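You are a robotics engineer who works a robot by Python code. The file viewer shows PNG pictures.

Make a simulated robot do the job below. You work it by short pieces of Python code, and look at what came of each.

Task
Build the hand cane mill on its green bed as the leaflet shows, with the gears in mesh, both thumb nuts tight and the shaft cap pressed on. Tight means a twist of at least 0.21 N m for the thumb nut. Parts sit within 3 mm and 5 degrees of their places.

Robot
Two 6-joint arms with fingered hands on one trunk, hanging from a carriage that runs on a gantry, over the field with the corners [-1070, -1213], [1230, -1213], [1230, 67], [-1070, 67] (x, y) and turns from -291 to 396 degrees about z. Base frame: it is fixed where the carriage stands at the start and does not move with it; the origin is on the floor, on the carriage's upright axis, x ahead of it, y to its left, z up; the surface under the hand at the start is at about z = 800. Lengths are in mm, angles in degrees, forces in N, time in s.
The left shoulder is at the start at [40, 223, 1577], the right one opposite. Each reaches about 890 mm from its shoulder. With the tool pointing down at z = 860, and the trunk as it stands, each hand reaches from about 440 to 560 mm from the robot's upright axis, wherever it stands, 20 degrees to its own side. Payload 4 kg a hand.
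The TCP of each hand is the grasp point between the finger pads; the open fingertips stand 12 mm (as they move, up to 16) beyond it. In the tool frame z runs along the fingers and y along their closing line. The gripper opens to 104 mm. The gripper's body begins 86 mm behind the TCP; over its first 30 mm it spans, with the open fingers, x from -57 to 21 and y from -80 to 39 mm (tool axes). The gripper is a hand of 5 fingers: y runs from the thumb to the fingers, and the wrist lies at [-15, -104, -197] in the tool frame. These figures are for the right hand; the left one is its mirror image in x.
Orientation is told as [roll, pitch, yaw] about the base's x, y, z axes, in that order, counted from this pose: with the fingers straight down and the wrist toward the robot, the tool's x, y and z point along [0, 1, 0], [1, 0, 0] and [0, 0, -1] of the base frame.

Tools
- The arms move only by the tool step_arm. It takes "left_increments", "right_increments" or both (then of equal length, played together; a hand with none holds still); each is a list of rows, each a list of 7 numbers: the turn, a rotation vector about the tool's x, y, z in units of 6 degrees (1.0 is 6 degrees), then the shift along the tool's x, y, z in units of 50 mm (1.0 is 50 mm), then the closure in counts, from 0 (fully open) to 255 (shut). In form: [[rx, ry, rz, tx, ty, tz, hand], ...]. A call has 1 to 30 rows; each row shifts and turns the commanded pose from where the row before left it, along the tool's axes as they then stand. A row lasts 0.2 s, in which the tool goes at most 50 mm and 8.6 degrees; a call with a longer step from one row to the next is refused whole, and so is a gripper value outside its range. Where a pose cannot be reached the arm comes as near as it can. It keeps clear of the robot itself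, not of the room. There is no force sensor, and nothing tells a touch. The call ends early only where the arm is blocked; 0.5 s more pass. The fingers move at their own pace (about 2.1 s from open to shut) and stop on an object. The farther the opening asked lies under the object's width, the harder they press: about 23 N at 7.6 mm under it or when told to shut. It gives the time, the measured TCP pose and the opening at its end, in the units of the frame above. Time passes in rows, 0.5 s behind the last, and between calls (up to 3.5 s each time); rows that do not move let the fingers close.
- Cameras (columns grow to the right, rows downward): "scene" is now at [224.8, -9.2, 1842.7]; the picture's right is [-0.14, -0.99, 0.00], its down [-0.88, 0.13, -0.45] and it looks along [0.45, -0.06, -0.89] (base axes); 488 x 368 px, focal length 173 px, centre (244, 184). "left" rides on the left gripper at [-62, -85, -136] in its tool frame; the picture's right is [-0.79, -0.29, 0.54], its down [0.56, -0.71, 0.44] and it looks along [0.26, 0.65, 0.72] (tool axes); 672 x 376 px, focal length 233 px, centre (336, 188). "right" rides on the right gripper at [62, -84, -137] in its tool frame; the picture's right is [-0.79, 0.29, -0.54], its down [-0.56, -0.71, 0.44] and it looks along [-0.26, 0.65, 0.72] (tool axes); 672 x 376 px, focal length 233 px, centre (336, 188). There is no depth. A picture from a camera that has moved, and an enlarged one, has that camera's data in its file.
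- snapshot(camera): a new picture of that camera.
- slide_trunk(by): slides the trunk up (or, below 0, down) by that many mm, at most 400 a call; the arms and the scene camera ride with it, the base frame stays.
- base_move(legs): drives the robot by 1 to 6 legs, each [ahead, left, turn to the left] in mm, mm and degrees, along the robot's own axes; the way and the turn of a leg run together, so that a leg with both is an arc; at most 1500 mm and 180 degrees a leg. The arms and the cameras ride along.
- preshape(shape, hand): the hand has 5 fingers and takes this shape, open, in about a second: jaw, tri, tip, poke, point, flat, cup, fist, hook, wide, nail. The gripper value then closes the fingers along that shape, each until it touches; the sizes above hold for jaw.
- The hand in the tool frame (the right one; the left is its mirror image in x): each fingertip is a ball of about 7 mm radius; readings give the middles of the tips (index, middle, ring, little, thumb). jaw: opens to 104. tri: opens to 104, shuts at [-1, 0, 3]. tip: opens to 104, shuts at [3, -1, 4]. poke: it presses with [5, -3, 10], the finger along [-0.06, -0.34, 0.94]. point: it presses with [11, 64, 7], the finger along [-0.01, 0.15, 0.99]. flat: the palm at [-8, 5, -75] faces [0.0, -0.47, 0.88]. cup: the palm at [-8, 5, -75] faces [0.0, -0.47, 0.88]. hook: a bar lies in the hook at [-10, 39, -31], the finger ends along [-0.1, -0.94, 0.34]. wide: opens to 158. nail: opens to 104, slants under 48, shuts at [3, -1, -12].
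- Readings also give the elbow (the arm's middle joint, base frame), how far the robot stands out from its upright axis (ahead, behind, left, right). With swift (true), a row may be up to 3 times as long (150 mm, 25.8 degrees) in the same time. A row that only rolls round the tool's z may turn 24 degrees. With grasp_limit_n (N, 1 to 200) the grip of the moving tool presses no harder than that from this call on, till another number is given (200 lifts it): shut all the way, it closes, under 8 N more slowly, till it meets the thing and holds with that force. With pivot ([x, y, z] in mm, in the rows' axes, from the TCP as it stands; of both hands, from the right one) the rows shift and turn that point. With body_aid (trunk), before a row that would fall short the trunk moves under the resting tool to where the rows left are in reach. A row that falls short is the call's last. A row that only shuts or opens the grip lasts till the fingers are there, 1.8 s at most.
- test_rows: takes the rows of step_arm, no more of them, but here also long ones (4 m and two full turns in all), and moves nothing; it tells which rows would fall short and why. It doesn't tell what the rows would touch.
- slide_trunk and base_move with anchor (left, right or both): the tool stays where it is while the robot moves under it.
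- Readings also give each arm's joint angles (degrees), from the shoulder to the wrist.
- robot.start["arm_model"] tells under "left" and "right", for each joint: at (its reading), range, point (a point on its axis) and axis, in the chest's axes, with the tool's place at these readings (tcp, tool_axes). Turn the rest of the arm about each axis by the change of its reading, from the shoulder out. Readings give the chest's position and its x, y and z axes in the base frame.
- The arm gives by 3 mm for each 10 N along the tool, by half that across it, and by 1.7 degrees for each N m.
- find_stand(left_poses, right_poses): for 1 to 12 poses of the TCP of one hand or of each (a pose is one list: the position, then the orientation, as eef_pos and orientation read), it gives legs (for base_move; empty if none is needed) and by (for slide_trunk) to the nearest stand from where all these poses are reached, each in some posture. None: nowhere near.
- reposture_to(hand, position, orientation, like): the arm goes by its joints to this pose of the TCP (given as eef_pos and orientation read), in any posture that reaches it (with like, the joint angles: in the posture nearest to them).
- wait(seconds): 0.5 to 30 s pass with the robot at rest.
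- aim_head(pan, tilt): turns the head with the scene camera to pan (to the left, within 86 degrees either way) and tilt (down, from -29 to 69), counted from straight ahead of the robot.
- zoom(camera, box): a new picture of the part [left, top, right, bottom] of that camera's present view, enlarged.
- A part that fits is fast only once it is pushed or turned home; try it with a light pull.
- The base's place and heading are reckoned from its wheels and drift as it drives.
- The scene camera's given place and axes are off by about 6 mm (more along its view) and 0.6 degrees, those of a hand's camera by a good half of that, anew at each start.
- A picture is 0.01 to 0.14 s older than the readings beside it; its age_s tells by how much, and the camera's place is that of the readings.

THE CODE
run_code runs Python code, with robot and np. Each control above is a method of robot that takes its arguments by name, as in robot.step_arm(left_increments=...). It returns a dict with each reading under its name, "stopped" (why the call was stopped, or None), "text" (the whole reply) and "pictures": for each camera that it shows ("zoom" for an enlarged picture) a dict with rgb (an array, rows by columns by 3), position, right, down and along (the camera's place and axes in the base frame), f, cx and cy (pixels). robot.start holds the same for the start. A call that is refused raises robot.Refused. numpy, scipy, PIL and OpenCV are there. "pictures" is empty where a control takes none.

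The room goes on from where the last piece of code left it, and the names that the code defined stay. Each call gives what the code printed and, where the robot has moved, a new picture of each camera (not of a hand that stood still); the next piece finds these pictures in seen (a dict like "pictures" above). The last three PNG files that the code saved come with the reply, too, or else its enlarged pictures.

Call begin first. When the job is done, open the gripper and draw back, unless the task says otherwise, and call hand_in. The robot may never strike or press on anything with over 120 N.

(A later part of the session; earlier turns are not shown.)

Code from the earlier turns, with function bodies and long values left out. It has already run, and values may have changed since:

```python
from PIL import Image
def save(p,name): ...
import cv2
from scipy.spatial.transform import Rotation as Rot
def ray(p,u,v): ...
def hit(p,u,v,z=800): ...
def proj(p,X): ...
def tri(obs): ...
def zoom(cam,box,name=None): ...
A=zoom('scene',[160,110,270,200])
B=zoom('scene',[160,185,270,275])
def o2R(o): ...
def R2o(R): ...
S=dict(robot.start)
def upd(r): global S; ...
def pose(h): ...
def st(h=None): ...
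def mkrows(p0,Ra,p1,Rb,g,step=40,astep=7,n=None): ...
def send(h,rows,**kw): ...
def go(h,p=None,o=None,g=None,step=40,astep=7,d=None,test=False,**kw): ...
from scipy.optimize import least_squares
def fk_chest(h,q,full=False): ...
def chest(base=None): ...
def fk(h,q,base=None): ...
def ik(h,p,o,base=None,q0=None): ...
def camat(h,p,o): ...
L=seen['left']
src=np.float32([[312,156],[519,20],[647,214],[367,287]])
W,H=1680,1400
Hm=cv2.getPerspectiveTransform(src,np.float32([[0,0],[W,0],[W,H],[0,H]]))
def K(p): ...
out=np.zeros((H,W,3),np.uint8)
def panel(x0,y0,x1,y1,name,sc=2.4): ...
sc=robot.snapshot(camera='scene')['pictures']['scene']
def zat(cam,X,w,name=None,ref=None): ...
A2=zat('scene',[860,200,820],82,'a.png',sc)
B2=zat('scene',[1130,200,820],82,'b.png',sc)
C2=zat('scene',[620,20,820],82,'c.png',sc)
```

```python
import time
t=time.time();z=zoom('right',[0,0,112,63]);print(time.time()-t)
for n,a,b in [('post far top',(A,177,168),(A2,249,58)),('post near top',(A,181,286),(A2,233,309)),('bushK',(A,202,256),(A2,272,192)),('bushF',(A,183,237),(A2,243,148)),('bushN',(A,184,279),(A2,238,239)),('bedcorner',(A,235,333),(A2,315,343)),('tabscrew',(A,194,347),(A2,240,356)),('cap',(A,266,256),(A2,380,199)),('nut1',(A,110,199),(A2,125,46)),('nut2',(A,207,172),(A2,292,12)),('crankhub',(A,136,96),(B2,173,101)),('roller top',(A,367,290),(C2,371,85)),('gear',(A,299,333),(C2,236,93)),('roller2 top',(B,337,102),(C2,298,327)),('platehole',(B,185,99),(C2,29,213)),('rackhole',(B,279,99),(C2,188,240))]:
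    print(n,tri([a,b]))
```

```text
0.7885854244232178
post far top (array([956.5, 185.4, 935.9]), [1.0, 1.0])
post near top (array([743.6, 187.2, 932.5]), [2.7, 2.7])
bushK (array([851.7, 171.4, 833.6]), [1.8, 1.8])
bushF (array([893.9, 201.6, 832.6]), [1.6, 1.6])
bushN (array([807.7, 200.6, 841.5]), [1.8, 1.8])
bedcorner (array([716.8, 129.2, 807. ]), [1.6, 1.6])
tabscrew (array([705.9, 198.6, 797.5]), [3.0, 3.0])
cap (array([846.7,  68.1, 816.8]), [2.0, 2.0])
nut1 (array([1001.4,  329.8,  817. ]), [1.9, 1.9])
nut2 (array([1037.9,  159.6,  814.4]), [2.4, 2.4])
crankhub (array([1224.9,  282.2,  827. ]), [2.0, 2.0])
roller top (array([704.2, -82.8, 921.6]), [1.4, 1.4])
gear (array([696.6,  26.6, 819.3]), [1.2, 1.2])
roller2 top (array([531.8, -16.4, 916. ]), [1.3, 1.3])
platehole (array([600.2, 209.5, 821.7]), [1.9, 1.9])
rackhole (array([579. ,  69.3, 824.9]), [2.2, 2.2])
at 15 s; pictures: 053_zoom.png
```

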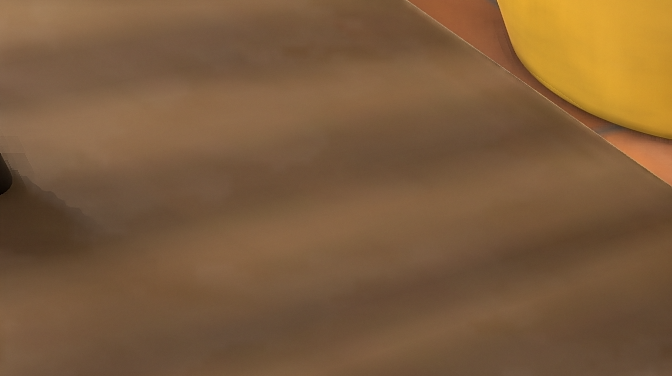

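```python
def base_to(x,y,hd,**kw):
    bx,by,bh=S['robot x, y, heading'];c,s=np.cos(np.radians(bh)),np.sin(np.radians(bh))
    dx,dy=x-bx,y-by;dh=hd-bh
    legs=[]
    if np.hypot(dx,dy)>2: legs.append([float(c*dx+s*dy),float(-s*dx+c*dy),0.])
    if abs(dh)>.3: legs.append([0.,0.,float(dh)])
    return upd(robot.base_move(legs=legs,**kw))
r=base_to(280,50,14);st()
# reach map
for cz in [1576,1476,1400]:
  for h,yaws in [('left',[0,-30,-60,-90]),('right',[30,60,90,120])]:
    for y in yaws:
        print(cz,h,y,[ik(h,[851,190,z],[0,0,y],base=[280,50,14,cz]) for z in (900,1050)])
```

```text
left [678.6, 504.6, 1152.7] [0.2, 0.4, 14.1] w 103.6 j [4.9, 16.4, 0.0, 109.2, 14.1, -76.8, 5.6]
right [855.6, -221.4, 1198.1] [0.0, 0.0, 14.0] w 103.7 j [4.8, 31.0, 0.0, 112.6, 26.5, -77.7, 11.7]
base [273.8, 49.6, 14.1] chest [276.8, 47.7, 1577.5] t 17.6
1576 left 0 [(array([  40.1,  -11.2,    0. ,    9.1,  161.2,   12.3, -172. ]), 23.5), (array([ 27.8, -12. ,   0. ,  57.5,  12.2, -51.9, -18.7]), 113.6)]
1576 left -30 [(array([ 44.3, -12. ,   0. ,   7.2,  44. , -25. , -74.3]), 50.8), (array([ 32.4, -12. ,   0. ,  53.2,  24.4, -60.3, -48.5]), 70.2)]
1576 left -60 [(array([ 43.3, -12. ,   0. ,  14.3,  38.5, -44. , -91.4]), 61.8), (array([ 60.7, -12. ,   0. ,   2. ,  39.6, -53.8, -86. ]), 32.4)]
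1576 left -90 [(array([  45.1,  -12. ,    0. ,   15. ,   34.2,  -59.5, -111.8]), 94.2), (array([  57.5,  -12. ,    0. ,   12.1,   35.4,  -73.4, -104.6]), 36.9)]
1576 right 30 [(array([  41.9,  -11. ,    0. ,    5.5,  160.2,   10.3, -172. ]), 26.0), (array([ 27.6, -12. ,   0. ,  58.3,  12.7, -52.6, -20.6]), 107.2)]
1576 right 60 [(array([ 43.7, -12. ,   0. ,   8.8,  41.9, -26.6, -73.7]), 47.3), (array([ 32.4, -12. ,   0. ,  53.6,  24.5, -61.3, -50. ]), 64.4)]
1576 right 90 [(array([ 43.3, -12. ,   0. ,  14.7,  37.6, -45.1, -92.2]), 61.7), (array([ 60.9, -12. ,   0. ,   2. ,  39.1, -54.8, -87.2]), 27.9)]
1576 right 120 [(array([  45.2,  -12. ,    0. ,   15. ,   33.4,  -60.5, -113. ]), 95.0), (array([  57.3,  -12. ,    0. ,   12.6,   34.7,  -74.6, -105.8]), 35.8)]
1476 left 0 [(array([ 32.7, -12. ,   0. ,  39.3,  13.9, -38.2, -21.2]), 103.5), (array([ 27.9, -12. ,   0. ,  76.9,  11.7, -71.6, -14.6]), 128.7)]
1476 left -30 [(array([ 54.2, -12. ,   0. ,   2. ,  40.2, -32.6, -66.8]), 52.4), (array([ 31.5, -12. ,   0. ,  73.2,  23.1, -78.5, -40.7]), 85.8)]
1476 left -60 [(array([ 55.3, -12. ,   0. ,   4.7,  39.7, -49.7, -88.4]), 26.5), (array([ 39.9, -12. ,   0. ,  61.1,  30.9, -87.6, -65.2]), 54.2)]
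1476 left -90 [(array([  52.7,  -12. ,    0. ,   13.9,   34.7,  -69. , -106.9]), 50.1), (array([  70.6,  -12. ,    0. ,    2. ,   38.2,  -78.8, -102. ]), 36.8)]
1476 right 30 [(array([ 31.9, -12. ,   0. ,  41.2,  14.2, -39.5, -23.1]), 97.2), (array([ 27.7, -12. ,   0. ,  77.4,  12.2, -72.1, -16.4]), 122.3)]
1476 right 60 [(array([ 54.4, -12. ,   0. ,   2. ,  39.6, -33.6, -67.8]), 47.1), (array([ 31.6, -12. ,   0. ,  73.3,  23.3, -79.3, -42.3]), 79.9)]
1476 right 90 [(array([ 54.5, -12. ,   0. ,   6.8,  38.3, -51.7, -88.7]), 22.9), (array([ 40.2, -12. ,   0. ,  60.7,  30.9, -88.5, -66.7]), 49.4)]
1476 right 120 [(array([  52.7,  -12. ,    0. ,   14.1,   34. ,  -70.2, -108.1]), 50.0), (array([  70.8,  -12. ,    0. ,    2. ,   37.6,  -79.8, -103.4]), 33.6)]
1400 left 0 [(array([ 27.1, -12. ,   0. ,  63.7,  12. , -57.5, -17.7]), 118.1), (array([ 31.7, -12. ,   0. ,  85.8,  11.8, -84.4, -11.2]), 136.6)]
1400 left -30 [(array([ 31.3, -12. ,   0. ,  59.7,  23.7, -65.6, -46.3]), 74.9), (array([ 34.8, -12. ,   0. ,  82.3,  23.4, -89.9, -35.1]), 93.7)]
1400 left -60 [(array([ 42.2, -12. ,   0. ,  43.3,  31.2, -73.9, -72.9]), 43.1), (array([ 42. , -12. ,   0. ,  71.6,  32.2, -98.3, -58.1]), 61.8)]
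1400 left -90 [(array([  60.7,  -12. ,    0. ,    9.7,   36.1,  -75. , -103.9]), 33.8), (array([  54.2,  -12. ,    0. ,   49.5,   36.9, -105.2,  -84.1]), 48.7)]
1400 right 30 [(array([ 26.9, -12. ,   0. ,  64.4,  12.4, -58.2, -19.5]), 111.7), (array([ 31.6, -12. ,   0. ,  86.2,  12.3, -84.8, -12.8]), 130.1)]
1400 right 60 [(array([ 31.4, -12. ,   0. ,  60. ,  23.9, -66.5, -47.8]), 69.1), (array([ 35. , -12. ,   0. ,  82.3,  23.7, -90.7, -36.6]), 87.7)]
1400 right 90 [(array([ 42.5, -12. ,   0. ,  43.1,  31. , -74.9, -74.3]), 38.4), (array([ 42.3, -12. ,   0. ,  71.2,  32.3, -99.2, -59.6]), 56.9)]
1400 right 120 [(array([  60.3,  -12. ,    0. ,   10.7,   35.3,  -76.4, -104.9]), 31.9), (array([  54.8,  -12. ,    0. ,   48.5,   36.7, -105.9,  -85.9]), 45.3)]
at 18 s; pictures: scene, right, left
```

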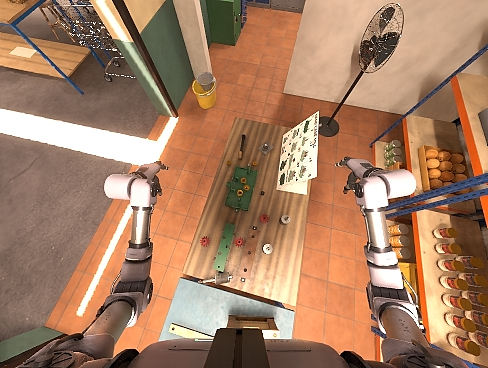

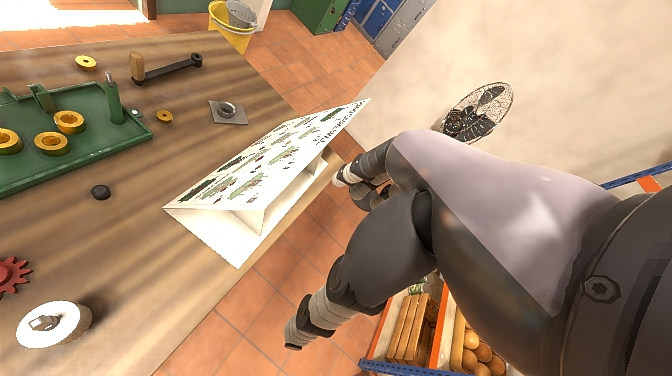

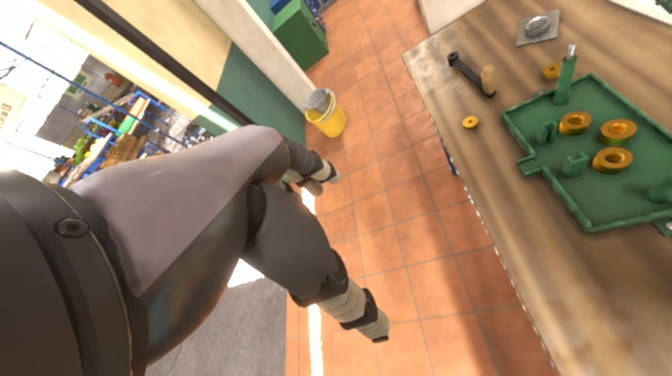

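```python
def handpts(h,p,R):
    s=1 if h=='right' else -1
    P=[[11,66,10],[-31,66,7],[-61,60,-12],[0,-68,10],[24,74,-60],[-61,74,-60],[-57,-80,-100],[21,-80,-100],[-57,39,-100],[21,39,-100],[85,-84,-137],[62,-110,-150],[-15,-104,-197],[-60,-104,-197],[30,-104,-197],[-15,-150,-197],[0,0,10]]
    P=np.array(P,float)*[s,1,1];return p+P@R.T
def safe(h,p,R,zmin=975):
    P=handpts(h,p,R)
    if P[:,2].min()<zmin: return False
    if ((P[:,0]>860)&(P[:,1]<50)&(P[:,1]>-240)&(P[:,2]<1180)).any(): return False
    return True
rng=np.random.default_rng(0)
def sample(h,n,tg,box,yawr):
    out=[]
    while len(out)<n:
        p=rng.uniform(box[0],box[1]);o=[rng.uniform(-30,30),rng.uniform(-30,25),rng.uniform(*yawr)];R=o2R(o)
        if not safe(h,p,R): continue
        u,v=proj(camat(h,p,R),tg)
        if h=='right': u=672-u
        if not(430<u<600 and 70<v<300): continue
        q,e=ik(h,p,R)
        if e>.5 or q[1]<-6 or q[3]<25 or abs(q[5])<20 or abs(q[5])>105 or abs(q[4])>100: continue
        out.append((p,o,q))
    out.sort(key=lambda a:a[1][2]);return out
upd(robot.slide_trunk(by=-0.1)) if False else None
PL=sample('left',10,[850,200,820],([600,300,1000],[900,520,1120]),(-60,50))
PR=sample('right',10,[760,150,820],([560,-250,1020],[800,0,1130]),(-20,80))
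for a in PL+PR: print(a[0],np.array(a[1]),a[2])
```

```text
[ 864.4  412.4 1041.3] [ 29.7 -12.6 -39.9] [ 22.7   0.3   0.   65.1  35.5 -39.1 -78.7]
[ 644.6  514.  1106.8] [ 19.3  -3.6 -34.4] [ -7.   30.    0.  109.5  43.8 -57.4 -47.4]
[ 703.3  394.7 1115.9] [  3.7 -15.8 -33.4] [  1.1  15.4   0.  106.9  49.5 -65.7 -45.7]
[ 806.5  385.6 1016.2] [ 13.3  -1.1 -25.9] [ 19.5  -4.3   0.   69.4  13.4 -52.3 -48.7]
[ 745.8  495.7 1112.1] [ -8.5   1.4 -24.6] [ 24.6  18.8   0.   78.2  46.6 -81.1 -38.3]
[ 759.6  478.9 1119.6] [ -9.  -20.6 -16.9] [ 12.6  23.7   0.   87.2  64.5 -56.9 -39.6]
[ 866.4  349.7 1014.9] [-12.7   2.2   0.9] [ 36.3  -5.    0.   42.5  17.  -47.2 -14.8]
[ 842.9  423.3 1034.6] [-5.2 15.   8.9] [ 42.4  -1.8   0.   37.    5.1 -57.7  -3.6]
[ 689.9  393.  1003.4] [-22.5   6.9  11.2] [  4.4   7.1   0.   86.6  29.4 -61.5   0.2]
[ 773.3  432.5 1115.5] [-25.7  -2.5  21.9] [ 11.7   8.7   0.   93.   25.3 -61.3  14.4]
[ 760.9  -60.6 1096. ] [24.8 15.3 -2.1] [ -2.3   3.2   0.  110.9  15.3 -80.   29.3]
[ 753.5 -137.2 1116.4] [ 6.1 13.4 -1.3] [ -2.3   6.8   0.  115.4   4.8 -88.8  20.5]
[ 732.1 -128.9 1129.9] [16.6 15.7  6. ] [ -6.1  16.4   0.  120.9  24.  -88.3  25.7]
[ 741.2 -128.7 1098. ] [-11.   18.9   6.6] [  1.7  -5.9   0.  107.2 -16.6 -91.   -1.6]
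[ 694.  -153.2 1088.6] [  5.5 -11.3  10.3] [-29.5  10.1   0.  123.2   5.4 -44.8  11.7]
[ 594.3 -246.6 1067.7] [15.7  3.8 12.4] [-54.1  48.5   0.  122.7  20.1 -26.2  41.9]
[ 727.1 -168.  1039.3] [ 10.5 -10.   13. ] [-23.6  17.8   0.  110.5  21.4 -38.2   7.1]
[ 721.3  -59.9 1032.1] [ 7.5 -7.2 41.4] [-12.4   5.8   0.  108.6  33.  -59.7 -29.7]
[ 749.4 -110.8 1044.5] [  3.5 -29.3  51.3] [-15.7  27.7   0.  101.   85.6 -38.3 -64.9]
[ 786.5 -200.2 1076.3] [-28.6 -21.   68.3] [-21.1  38.7   0.  106.5  78.7 -25.6 -78.1]
at 18 s; pictures: none, as the robot has not moved
```

```python
def pathsafe(h,p1,o1,zmin=965):
    p0,Ra=pose(h);Rb=np.array(o1) if np.ndim(o1)==2 else o2R(o1);rv=Rot.from_matrix(Ra.T@Rb).as_rotvec()
    return all(safe(h,p0+(np.array(p1)-p0)*t,Ra@Rot.from_rotvec(rv*t).as_matrix(),zmin) for t in np.linspace(0.1,1,10))
def tiles(h):
    T=[]
    xs=[0,200] if h=='right' else [250,448]
    for x in xs:
        for y in [0,125,250]:
            if (h=='right' and x==200 and y>0) or (h=='left' and x==250 and y>0): continue
            T.append(zoom(h,[x,y,x+224,y+125]))
    return T
CAL={'left':[],'right':[]}
r=go('right',[760,-200,1200]);
for h,PP in [('left',PL),('right',PR)]:
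    for p,o,q in PP:
        if not pathsafe(h,p,o): print('skip',p);continue
        r=go(h,p,o);upd(robot.wait(seconds=0.5))
        pic=robot.snapshot(camera=h)['pictures'][h]
        CAL[h].append(dict(pose=pose(h),full=pic,tiles=tiles(h)))
        print(h,np.array(S[h+'_eef_pos'])-p,np.array(S[h+'_orientation'])-o)
save(CAL['left'][3]['full'],'a.png');save(CAL['right'][3]['full'],'b.png');save(CAL['right'][3]['tiles'][0],'c.png')
```

```text
left [-0.2 -0.3 -1.4] [-0.1 -0.3  0. ]
left [ 2.9 -1.1  0.6] [0.4 0.1 0. ]
left [-1.3 -1.3  2.1] [-0.1 -0.3  0. ]
left [-1.1  2.7 -1.1] [ 0.2  0.5 -0. ]
left [-1.6 -0.8 -0.8] [-0.2 -0.  -0. ]
left [ 1.3  1.  -0.6] [-0.3  0.4  0.1]
left [1.7 0.6 2.3] [ 0.1 -0.5 -0.1]
left [ 0.2  0.4 -2.1] [-0.3 -0.1  0.3]
left [-0.6  0.5  1.1] [ 0.2  0.2 -0.4]
left [ 0.9 -0.7  2.7] [ 0.1  0.1 -0.1]
right [-0.2  1.4 -0.7] [ 0.1 -0.3  0.1]
right [-0.1 -2.1  0.7] [ 0.1  0.2 -0. ]
right [ 0.8  1.1 -0.3] [-0.2 -0.2 -0.1]
right [-2.2  1.   0.1] [ 0.2  0.4 -0.1]
right [ 2.  -1.5  1.4] [-0.4 -0.2  0.2]
right [ 0.6 -0.6 -3. ] [ 0.1  0.1 -0.2]
right [0.  0.4 1.4] [-0.1  0.1  0.1]
right [-2.3  2.1  1.5] [ 0.1 -0.1 -0. ]
right [-1.1  0.5  0. ] [ 0.  -0.1  0.1]
right [ 1.7 -1.   0.1] [-0.1  0.1  0.3]
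at 57 s; pictures: scene, right, left, a.png, b.png, c.png
```

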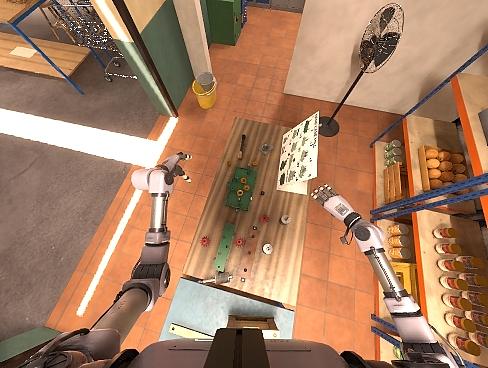

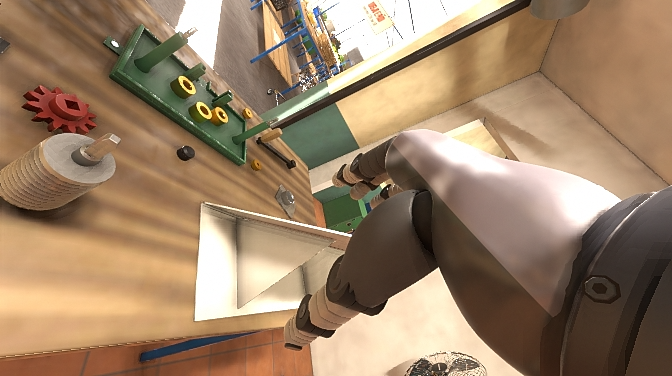

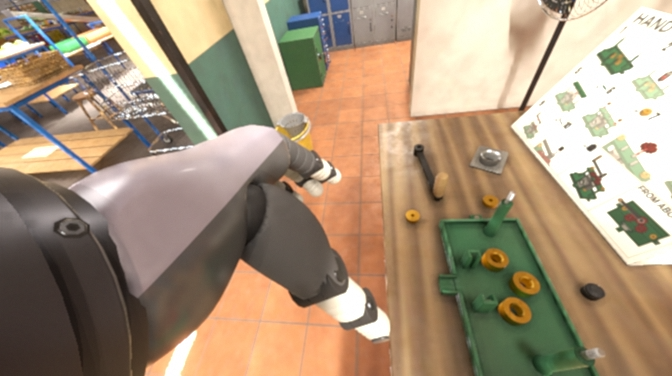

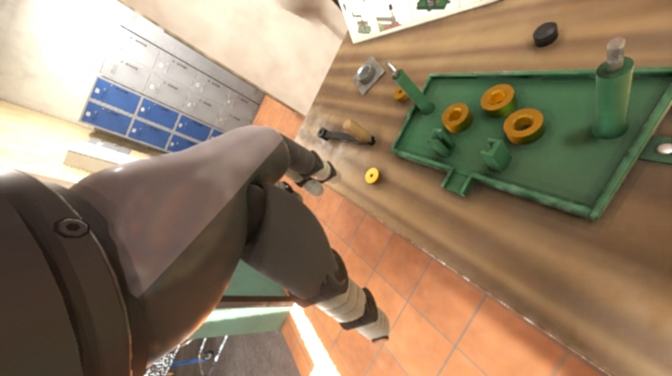

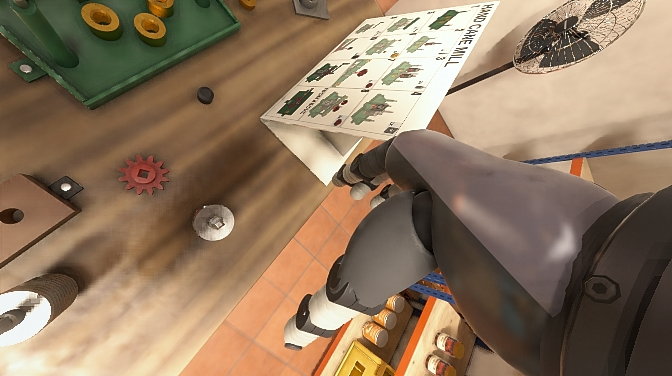

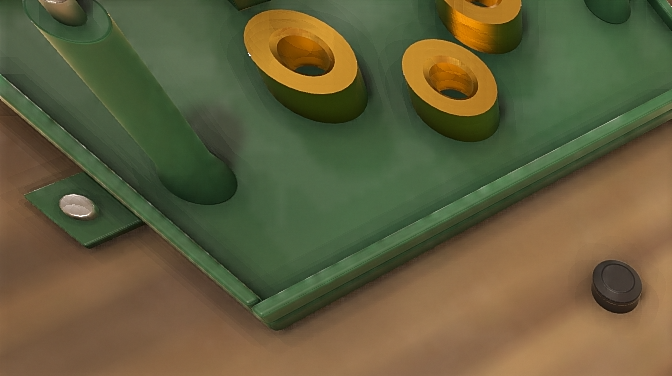

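```python
def Rc(p): return np.array([p['right'],p['down'],p['along']],float)
def orth(M):
    U,_,V=np.linalg.svd(M);return U@V
def lookR(d,up=(0,0,1)):
    d=np.array(d,float)/np.linalg.norm(d);r=np.cross(d,up);r/=np.linalg.norm(r);return np.array([r,np.cross(d,r),d])
def warp_to(p,Rv,f,W,H,interp=cv2.INTER_CUBIC,img=None):
    Kv=np.array([[f,0,W/2],[0,f,H/2],[0,0,1.]])
    uu,vv=np.meshgrid(np.arange(W)+.5,np.arange(H)+.5)
    d=np.stack([uu,vv,np.ones_like(uu)],-1)@(Rc(p)@Rv.T@np.linalg.inv(Kv)).T
    z=np.where(d[...,2]>1e-3,d[...,2],1e-6)
    mx=(p['cx']+p['f']*d[...,0]/z-.5).clip(-9,9999).astype(np.float32);my=(p['cy']+p['f']*d[...,1]/z-.5).clip(-9,9999).astype(np.float32)
    return cv2.remap(p['rgb'] if img is None else img,mx,my,interp)
hm=np.full((376,672),255,np.uint8)
cv2.fillPoly(hm,[np.array([[672,165],[590,175],[430,118],[385,125],[322,170],[345,215],[275,330],[285,362],[350,325],[430,285],[490,376],[672,376]])],0)
HM={'right':hm,'left':hm[:,::-1].copy()}
sift=cv2.SIFT_create(contrastThreshold=0.015)
FE=[]
faces=[lookR([0,0,-1],(1,0,0))]+[lookR([np.cos(a),np.sin(a),-0.45]) for a in np.radians([-90,-30,30,90])]
for h in CAL:
  for c in CAL[h]:
    D=[];V=[];F=c['full']
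    for Rv in faces:
        f=520;W=H=900
        img=warp_to(F,Rv,f,W,H);m=warp_to(F,Rv,f,W,H,cv2.INTER_NEAREST,HM[h])
        for t in c['tiles']:
            mm=warp_to(t,Rv,f,W,H,cv2.INTER_NEAREST,np.full((376,672),255,np.uint8));mm=cv2.erode(mm,np.ones((3,3)))>0
            if mm.any():
                w=warp_to(t,Rv,f,W,H,img=cv2.GaussianBlur(t['rgb'],(0,0),.6));img[mm]=w[mm]
        m=cv2.erode(m,np.ones((15,15)))
        if not m.any(): continue
        kp,de=sift.detectAndCompute(cv2.cvtColor(img,cv2.COLOR_RGB2GRAY),m)
        if not kp: continue
        pt=np.array([k.pt for k in kp])+.5-.25
        d=np.c_[(pt-[W/2,H/2])/f,np.ones(len(pt))]@Rv;d/=np.linalg.norm(d,axis=1)[:,None]
        D.append(de);V.append(d)
    D=np.vstack(D);D=np.sqrt(D/D.sum(1,keepdims=True)).astype(np.float32)
    FE.append(dict(h=h,o=np.array(F['position'],float),R=orth(Rc(F)),d=np.vstack(V),de=D))
print([len(f['d']) for f in FE])
print({k:v for k,v in CAL['left'][0]['tiles'][0].items() if k!='rgb'})
MT=[]
for i in range(len(FE)):
  for j in range(i+1,len(FE)):
    a,b=FE[i],FE[j];sim=a['de']@b['de'].T
    t=b['o']-a['o'];t/=np.linalg.norm(t);n=np.cross(t,a['d']);n/=np.linalg.norm(n,axis=1)[:,None]
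    k=sim.argmax(1);s1=sim.max(1)
    far=(b['d'][k]@b['d'].T)<np.cos(.02)
    s2=np.where(far,sim,0).max(1)
    ok=(np.sqrt(np.maximum(2-2*s1,0))<.7*np.sqrt(2-2*s2))&(np.abs((n*b['d'][k]).sum(1))<.04)&(sim.argmax(0)[k]==np.arange(len(k)))
    for m in np.where(ok)[0]: MT.append((i,m,j,k[m]))
MT=np.array(MT);print(len(MT),((MT[:,0]<10)&(MT[:,2]>=10)).sum())
```

```text
[2184, 2071, 3465, 2267, 3361, 3817, 2340, 2395, 2856, 4004, 3937, 4959, 4664, 4042, 4108, 3131, 3583, 3631, 4853, 4168]
{'position': array([ 706.1,  383.8, 1106.8]), 'right': array([-0.3, -0.3, -0.9]), 'down': array([-0.1,  1. , -0.3]), 'along': array([ 0.9, -0. , -0.3]), 'f': 698.8, 'cx': 258.0, 'cy': 564.0, 'age_s': 0.047}
12198 569
at 57 s; pictures: none, as the robot has not moved
```

```python
I_,J_=MT[:,0],MT[:,2]
da=np.array([FE[i]['R']@FE[i]['d'][m] for i,m,_,_ in MT]);db=np.array([FE[j]['R']@FE[j]['d'][k] for _,_,j,k in MT])
NV=len(FE);hid=np.array([0 if f['h']=='left' else 1 for f in FE])
O_=np.array([f['o'] for f in FE]);RR_=np.array([f['R'] for f in FE]);TP=np.array([c['pose'][0] for h in CAL for c in CAL[h]])
def cams(x):
    off=x[:12].reshape(2,6)[hid];pv=x[12:12+NV*6].reshape(NV,6)
    Rw=RR_.transpose(0,2,1)
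    o=O_+np.einsum('nij,nj->ni',Rw,off[:,:3]);Rw=Rw@Rot.from_rotvec(np.radians(off[:,3:])).as_matrix()
    E=Rot.from_rotvec(np.radians(pv[:,3:])).as_matrix()
    return TP+np.einsum('nij,nj->ni',E,o-TP)+pv[:,:3],E@Rw
def epi(x):
    o,Rw=cams(x);k=x[-2:]
    def und(d,i):
        xy=d[:,:2]/d[:,2:];xy=xy*(1+k[0]*.01+k[1]*.01*(xy**2).sum(1))[:,None];d=np.c_[xy,np.ones(len(xy))];return d/np.linalg.norm(d,axis=1)[:,None]
    a=np.einsum('nij,nj->ni',Rw[I_],und(da,I_));b=np.einsum('nij,nj->ni',Rw[J_],und(db,J_));t=o[J_]-o[I_]
    na=np.cross(t,a);nb=np.cross(t,b)
    return (na*b).sum(1)/np.sqrt((na**2).sum(1)+(nb**2).sum(1))
def fitBA(x,sig,w,free=False):
    def f(x):
        e=epi(x)/sig;e=np.sign(e)*np.sqrt(np.log1p(e*e))*w
        return np.r_[e,x[:12]/np.tile([4,4,4,.4,.4,.4],2),x[12:-2]/np.tile([.4,.4,.4,.1,.1,.1],NV),x[-2:]*(1 if free else 1000)]
    return least_squares(f,x,max_nfev=25).x
x=np.zeros(12+NV*6+2)
for sig in [.01,.003,.001]: x=fitBA(x,sig,.5);print(sig,np.median(np.abs(epi(x)))*1000,np.round(x[:12],2).tolist())
np.set_printoptions(precision=2,suppress=True)
print(x[12:-2].reshape(NV,6));xf=fitBA(x,.001,.5,True);print(xf[:12],xf[-2:],np.median(np.abs(epi(xf)))*1000)
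```

```text
0.01 0.5341985700658611 [-3.16, -1.6, -0.02, -0.06, 0.23, 0.14, 1.82, -2.48, 0.04, 0.07, -0.14, -0.0]
0.003 0.364617332017137 [-4.2, -1.81, -0.12, -0.12, 0.28, 0.11, 2.71, -3.17, 0.31, 0.02, -0.19, -0.05]
0.001 0.3229772648443537 [-4.4, -1.82, -0.28, -0.14, 0.29, 0.09, 2.88, -3.35, 0.23, -0.01, -0.2, -0.07]
[[ 0.51  0.14  0.59 -0.03 -0.11  0.04]
 [-0.33 -0.37 -0.22  0.05  0.08 -0.11]
 [ 0.09  0.2  -0.1   0.01  0.06  0.05]
 [-0.07  0.08 -0.29 -0.03  0.04 -0.05]
 [-0.4  -0.29  0.4  -0.07  0.01 -0.05]
 [ 0.1   0.69 -0.32  0.06 -0.04 -0.06]
 [-0.42  0.28  0.07  0.09  0.    0.07]
 [ 0.07 -0.36  0.01  0.02  0.04 -0.02]
 [ 0.76 -0.13 -0.3  -0.04 -0.    0.01]
 [-0.02 -0.11  0.31 -0.07 -0.    0.1 ]
 [ 0.1  -0.4  -0.02 -0.09  0.05 -0.02]
 [ 0.13 -0.31  0.51 -0.05 -0.03 -0.12]
 [-0.19 -0.1  -0.25 -0.02 -0.    0.09]
 [-0.14 -0.04 -0.39 -0.06  0.04  0.03]
 [ 0.04  0.74 -0.36  0.07  0.08  0.02]
 [ 0.16 -0.28  0.05 -0.   -0.06 -0.01]
 [-0.46  0.06  0.39  0.01 -0.1   0.07]
 [ 0.08 -0.05 -0.08  0.04  0.12 -0.01]
 [ 0.22  0.32  0.04  0.07 -0.   -0.01]
 [-0.21 -0.08 -0.05 -0.05  0.02  0.04]]
[-4.43 -1.79 -0.61 -0.14  0.31  0.1   2.92 -3.27 -0.13  0.   -0.21 -0.07] [-0.14 -0.04] 0.3219001685702125
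at 57 s; pictures: none, as the robot has not moved
```

```python
OFF={'left':x[:6].copy(),'right':x[6:12].copy()}
def fix(p,h):
    if p.get('fixed') or h not in OFF: return p
    q=dict(p);Rw=orth(Rc(p)).T;q['position']=np.array(p['position'])+Rw@OFF[h][:3]
    Rw=Rw@Rot.from_rotvec(np.radians(OFF[h][3:])).as_matrix();q['right'],q['down'],q['along']=Rw.T;q['fixed']=True;return q
oo,RRw=cams(x)
ALL=[c for h in CAL for c in CAL[h]]
for i,c in enumerate(ALL):
    for p in [c['full']]+c['tiles']:
        p['position']=oo[i];p['right'],p['down'],p['along']=RRw[i].T;p['fixed']=True
def projN(p,X):
    d=(np.asarray(X,float)-p['position'])@Rc(p).T;z=np.where(d[...,2]>1e-3,d[...,2],1e-6)
    return np.stack([p['cx']+p['f']*d[...,0]/z,p['cy']+p['f']*d[...,1]/z],-1)
def ortho(ps,c,half,s=4,grid=10,ax=((0,-1,0),(-1,0,0))):
    # top-down: x up, y to the left
    if isinstance(ps,dict): ps=[ps]
    hw,hh=(half,half) if np.isscalar(half) else half
    W,H=int(2*hw*s),int(2*hh*s);uu,vv=np.meshgrid((np.arange(W)+.5)/s-hw,(np.arange(H)+.5)/s-hh)
    a,b=np.array(ax,float);X=np.array(c,float)+uu[...,None]*a+vv[...,None]*b;out=np.zeros((H,W,3),np.uint8)
    for p in ps:
        m=(projN(p,X)-.5).clip(-99,9999).astype(np.float32);h_,w_=p['rgb'].shape[:2]
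        ok=(m[...,0]>=0)&(m[...,0]<=w_-1)&(m[...,1]>=0)&(m[...,1]<=h_-1)
        out[ok]=cv2.remap(p['rgb'],m[...,0],m[...,1],cv2.INTER_CUBIC)[ok]
    if grid:
        for k,(e,hf) in enumerate([(a,hw),(b,hh)]):
            sg=np.sign(e[np.abs(e).argmax()]);c0=np.array(c)@e
            for g in np.arange(np.ceil((c0-hf)/grid),(c0+hf)/grid)*grid:
                t=int((g-c0+hf)*s);ov=out.copy()
                cv2.line(ov,*(((t,0),(t,H)) if k==0 else ((0,t),(W,t))),(0,255,255),1);out=cv2.addWeighted(ov,.3,out,.7,0)
                if grid*s>=35 or round(g/grid)%2==0: cv2.putText(out,'%d'%round(g*sg),(t-12,10) if k==0 else (0,t+4),0,.36,(255,255,255),1,cv2.LINE_AA)
    return out
def mont(ims,name,cols=None):
    cols=cols or len(ims);H=max(i.shape[0] for i in ims);W=max(i.shape[1] for i in ims);rows=-(-len(ims)//cols)
    o=np.zeros((rows*(H+4),cols*(W+4),3),np.uint8)
    for k,i in enumerate(ims): o[(k//cols)*(H+4):][:i.shape[0],(k%cols)*(W+4):][:,:i.shape[1]]=i
    Image.fromarray(o).save(name)
mont([ortho([ALL[i]['full']]+ALL[i]['tiles'],[850,195,834],(60,75),4) for i in [0,3,6,10,13,17]],'a.png',3)
```

```text
at 57 s; pictures: a.png
```

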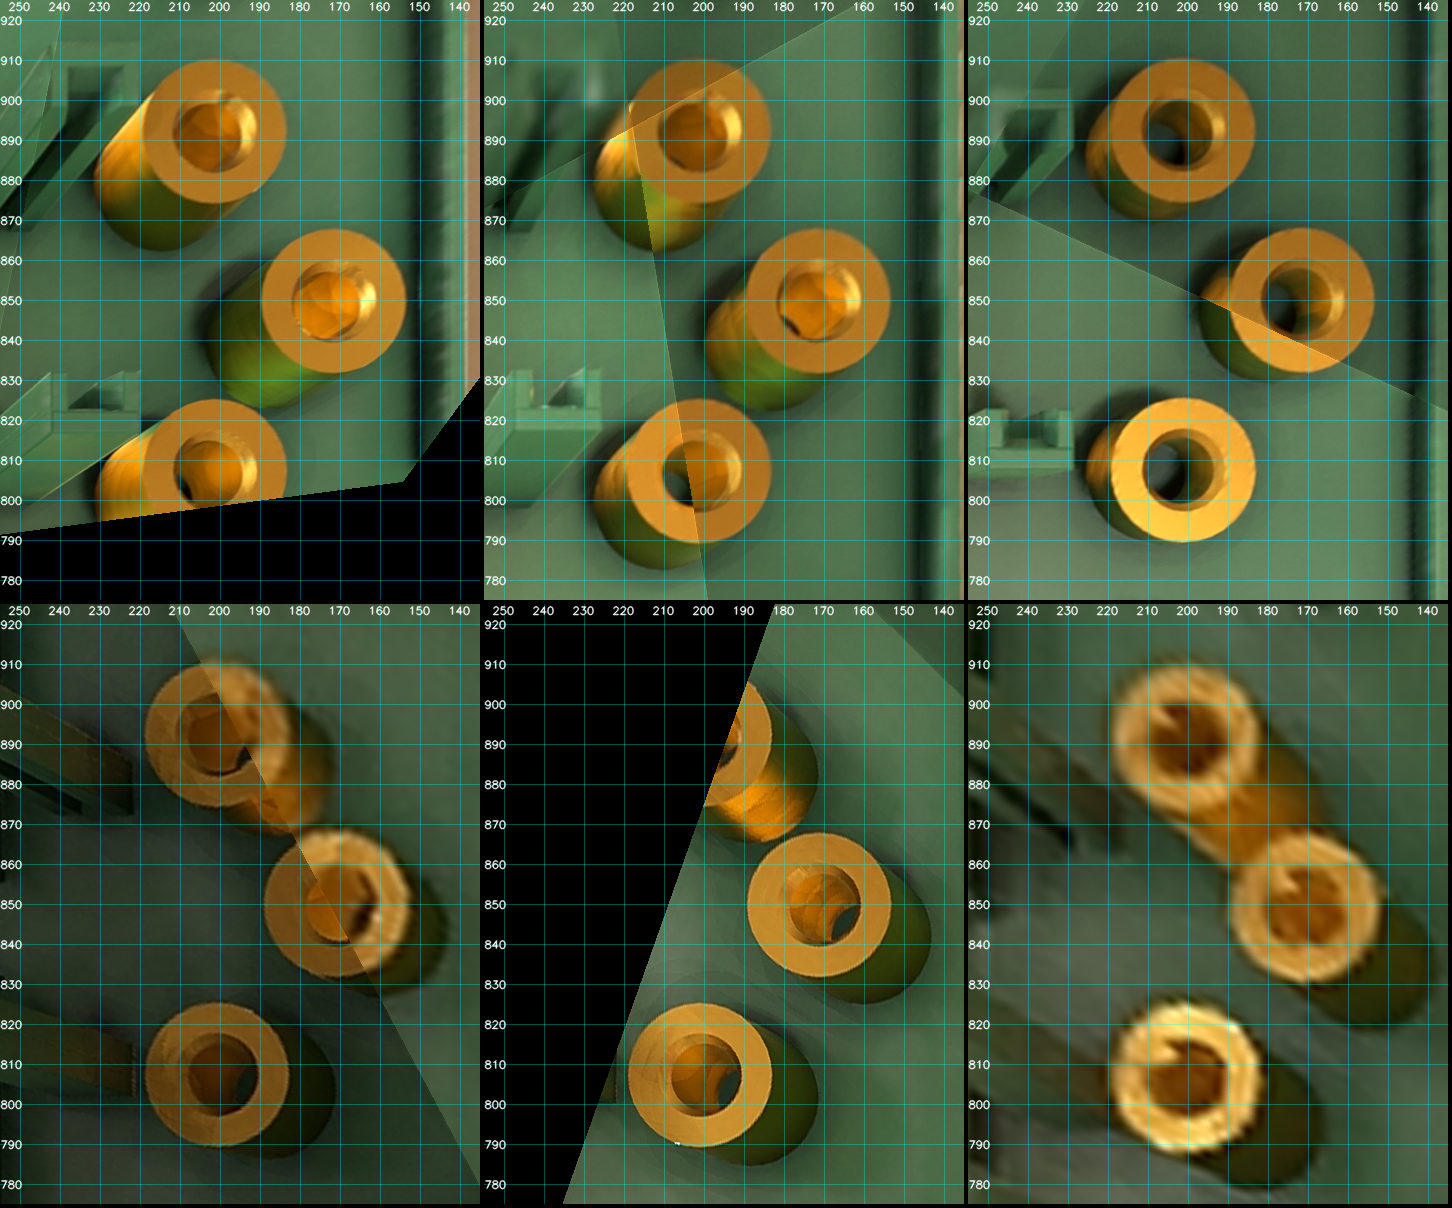

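```python
def pics(i): return [ALL[i]['full']]+ALL[i]['tiles']
def side(ps,c,half,s=4,grid=10):
    p=ps if isinstance(ps,dict) else ps[0]
    d=np.array(c,float)-p['position'];el=np.degrees(np.arctan2(-d[2],np.hypot(*d[:2])));d[2]=0;d/=np.linalg.norm(d);a=np.cross(d,[0,0,1])
    im=ortho(ps,c,half,s,0,ax=(a,(0,0,-1)));H,W=im.shape[:2];ov=im.copy();hw,hh=W/2/s,H/2/s
    for g in np.arange(-(hw//grid),hw//grid+1)*grid:
        t=int(W/2+g*s);cv2.line(ov,(t,0),(t,H),(255,0,255) if g==0 else (0,255,255),1)
    for g in np.arange(np.ceil((c[2]-hh)/grid),(c[2]+hh)/grid)*grid:
        t=int(H/2-(g-c[2])*s);cv2.line(ov,(0,t),(W,t),(0,255,255),1);cv2.putText(im,'%d'%g,(0,t+4),0,.36,(255,255,255),1,cv2.LINE_AA);cv2.putText(ov,'%d'%g,(0,t+4),0,.36,(255,255,255),1,cv2.LINE_AA)
    im=cv2.addWeighted(ov,.35,im,.65,0);cv2.putText(im,'r=(%.2f,%.2f) el%d'%(a[0],a[1],el),(30,12),0,.4,(255,255,0),1,cv2.LINE_AA)
    return im
mont([side(pics(i),[745,186,880],(30,90),4) for i in [1,8,9,15,16,19]],'a.png')
mont([side(pics(i),[955,186,880],(30,90),4) for i in [0,3,6,8,17,18]],'b.png')
mont([side(pics(i),[703,-83,865],(45,80),4) for i in [1,14,15,19]],'c.png')
```

```text
at 57 s; pictures: a.png, b.png, c.png
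```

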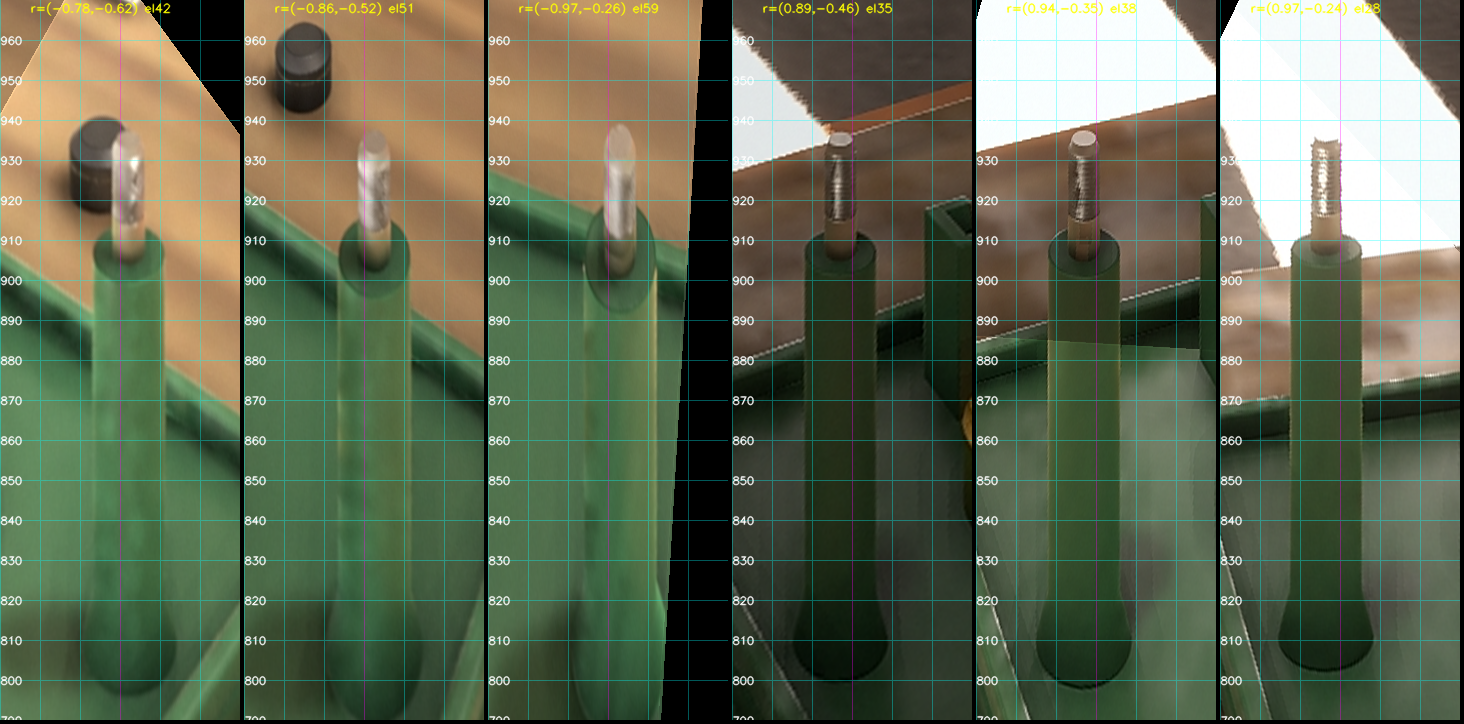

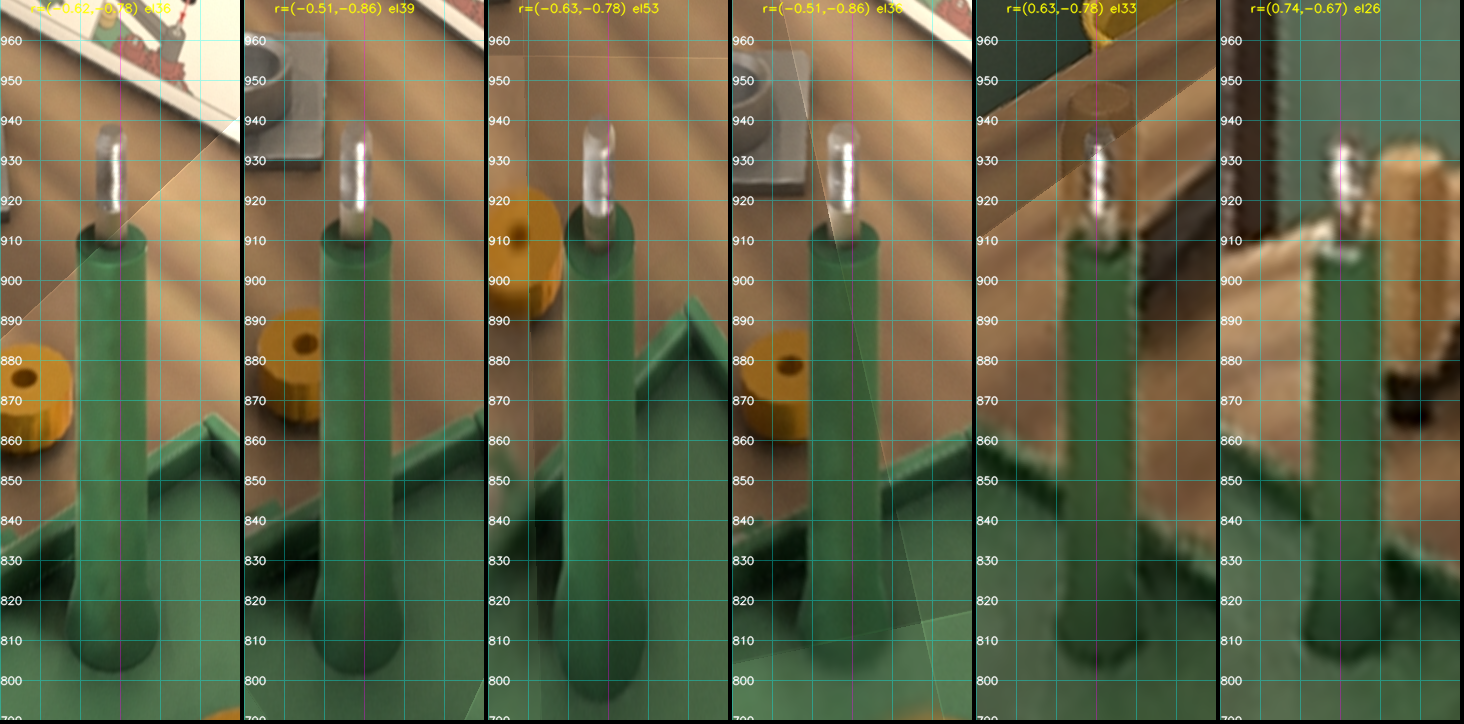

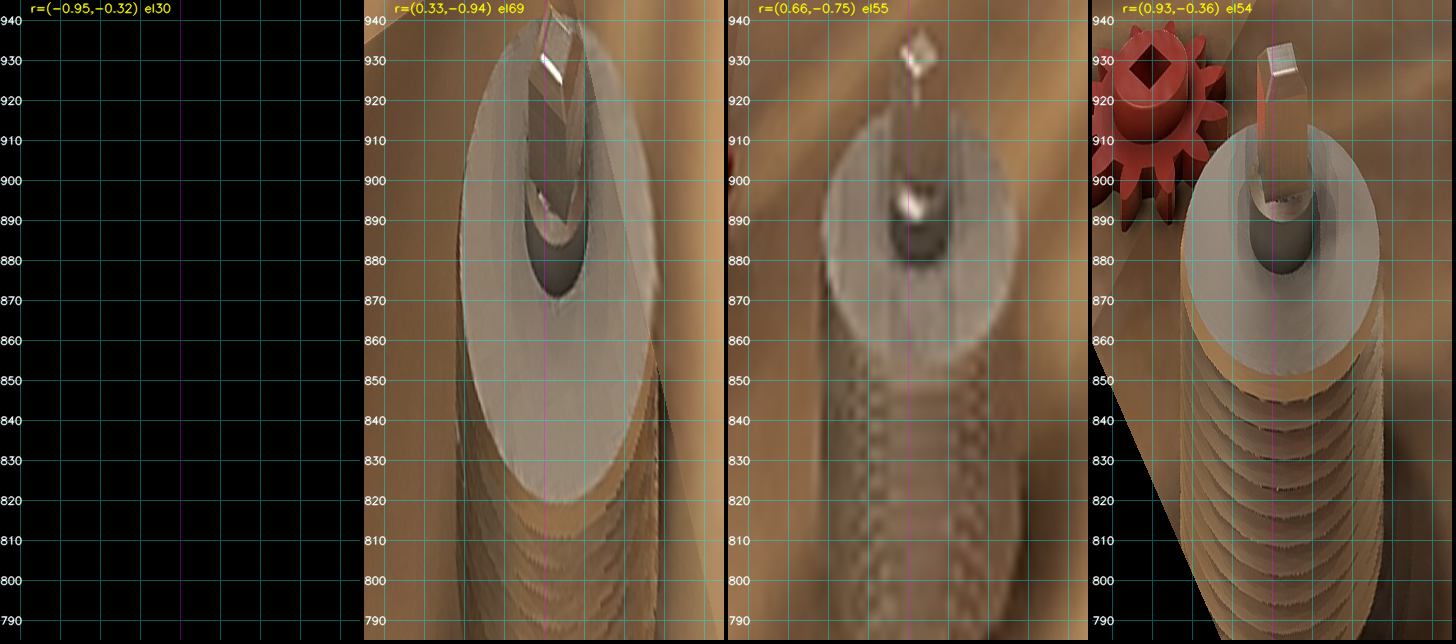

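```python
def T2W(p):
    c,C=chest();return np.r_[(c+C@np.array([p[0],p[1],0]))[:2],p[2]]
def hd(): return S['robot x, y, heading'][2]
r=go('right',[720,-200,1150],[0,0,30]);r=go('right',T2W([480,-280,1150]),[0,0,hd()])
r=go('left',T2W([480,300,1150]),[0,0,hd()])
r=base_to(-150,20,10);st()
sc=robot.snapshot(camera='scene')['pictures']['scene']
Z1=zat('scene',[340,180,820],82,'a.png',sc)
Z2=zat('scene',[200,80,820],200,'b.png',sc)
for n,(u,v) in dict(tip=(135,328),stub=(250,260)).items(): print(n,hit(B,u,v,825))
```

```text
left [274.4, 398.4, 1150.0] [-0.1, -0.1, 10.3] w 103.7 j [1.9, 7.0, 0.0, 114.4, 5.7, -79.1, 3.3]
right [376.6, -172.5, 1150.1] [-0.1, 0.2, 10.5] w 103.8 j [3.0, 2.1, 0.0, 113.7, 2.0, -79.9, 0.3]
base [-146.6, 18.8, 9.8] chest [-145.7, 19.2, 1577.3] t 64.4
tip [295.06 280.47 825.  ]
stub [357.41 126.21 825.  ]
at 64 s; pictures: scene, right, left, a.png, b.png
```

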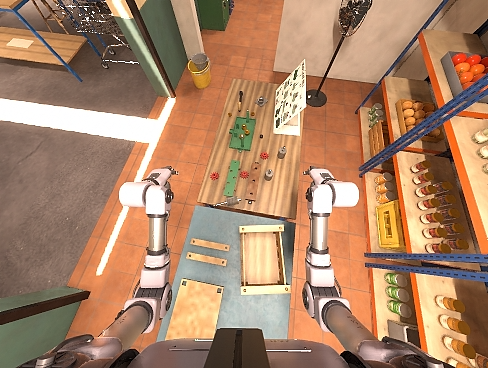

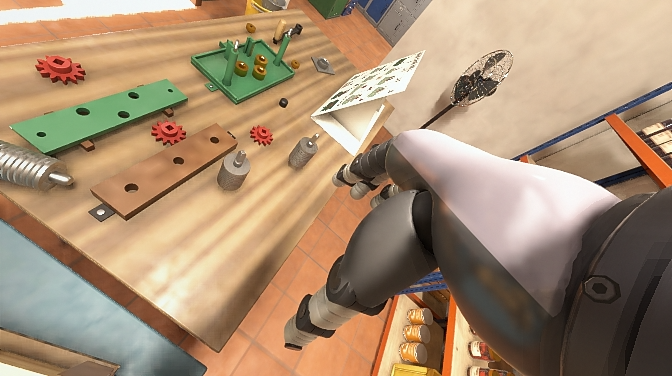

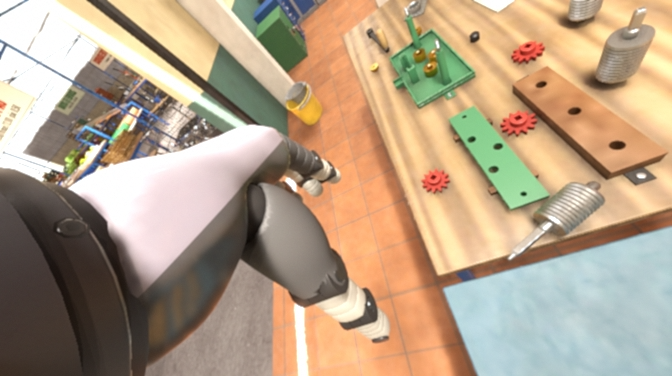

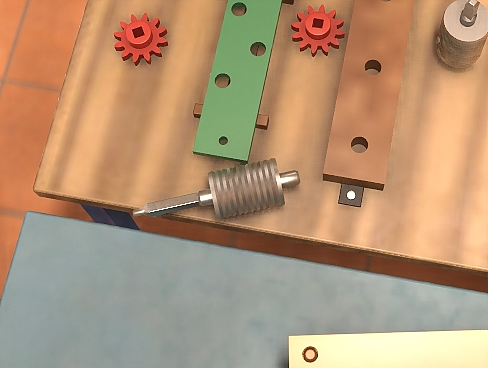

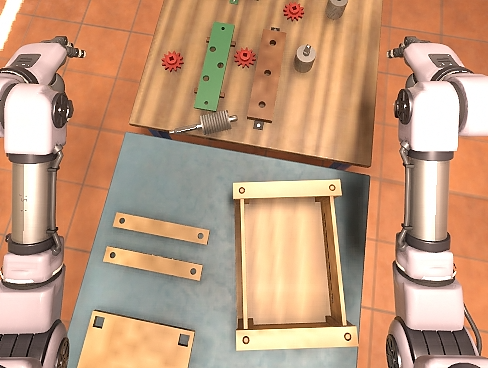

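```python
def camnow(h):
    p,R=pose(h);return camat(h,p,R)
def look(h,X,wmm=150,minw=112):
    # zoomed picture(s) around the world point X
    c=camnow(h);u,v=proj(c,X);d=np.array(X)-c['position'];z=d@c['along'];r=np.linalg.norm(d)
    w=min(672,max(minw,wmm*232.9/z*(r/z)*672/376));hh=w*376/672
    x0=min(max(u-w/2,0),672-w);y0=min(max(v-hh/2,0),376-hh)
    return fix(zoom(h,[x0,y0,x0+w,y0+hh]),h)
def shot(h): return fix(robot.snapshot(camera=h)['pictures'][h],h)
def wide(h,X,wmm=120,n=2):
    # full picture plus a mosaic of enlarged ones
    F=shot(h);out=[F];u,v=proj(F,X);d=np.array(X)-F['position'];z=d@F['along'];r=np.linalg.norm(d)
    s=wmm*232.9/z*(r/z);hh=max(63,s/n);w=hh*672/376
    nx=int(np.ceil(s/w-.05));ny=int(np.ceil(s/hh-.05));done=set()
    for i in range(nx):
        for j in range(ny):
            x0=min(max(u+(i-nx/2)*(w-2)-1,0),672-w);y0=min(max(v+(j-ny/2)*(hh-2)-1,0),376-hh)
            if (round(x0),round(y0)) in done: continue
            done.add((round(x0),round(y0)));out.append(fix(zoom(h,[x0,y0,x0+w,y0+hh]),h))
    return out
r=go('left',[340,330,1010],[0,0,-10]);r=go('right',[370,-20,1060],[0,0,40]);st()
WL=wide('left',[335,190,825],200);WR=wide('right',[335,190,825],200)
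mont([ortho(W_,[345,190,825],(110,70),4) for W_ in (WL,WR)],'a.png',1)
```

```text
left [336.2, 330.1, 1010.3] [0.0, 0.0, -9.9] w 103.7 j [9.4, -1.4, 0.0, 82.7, 12.6, -57.4, -23.7]
right [370.7, -60.6, 1080.2] [-0.3, 0.0, 32.2] w 103.8 j [4.4, -11.6, 0.0, 100.8, 3.1, -71.1, -25.1]
base [-146.7, 18.8, 9.8] chest [-145.8, 19.1, 1577.4] t 67.0
at 67 s; pictures: scene, right, left, a.png
```

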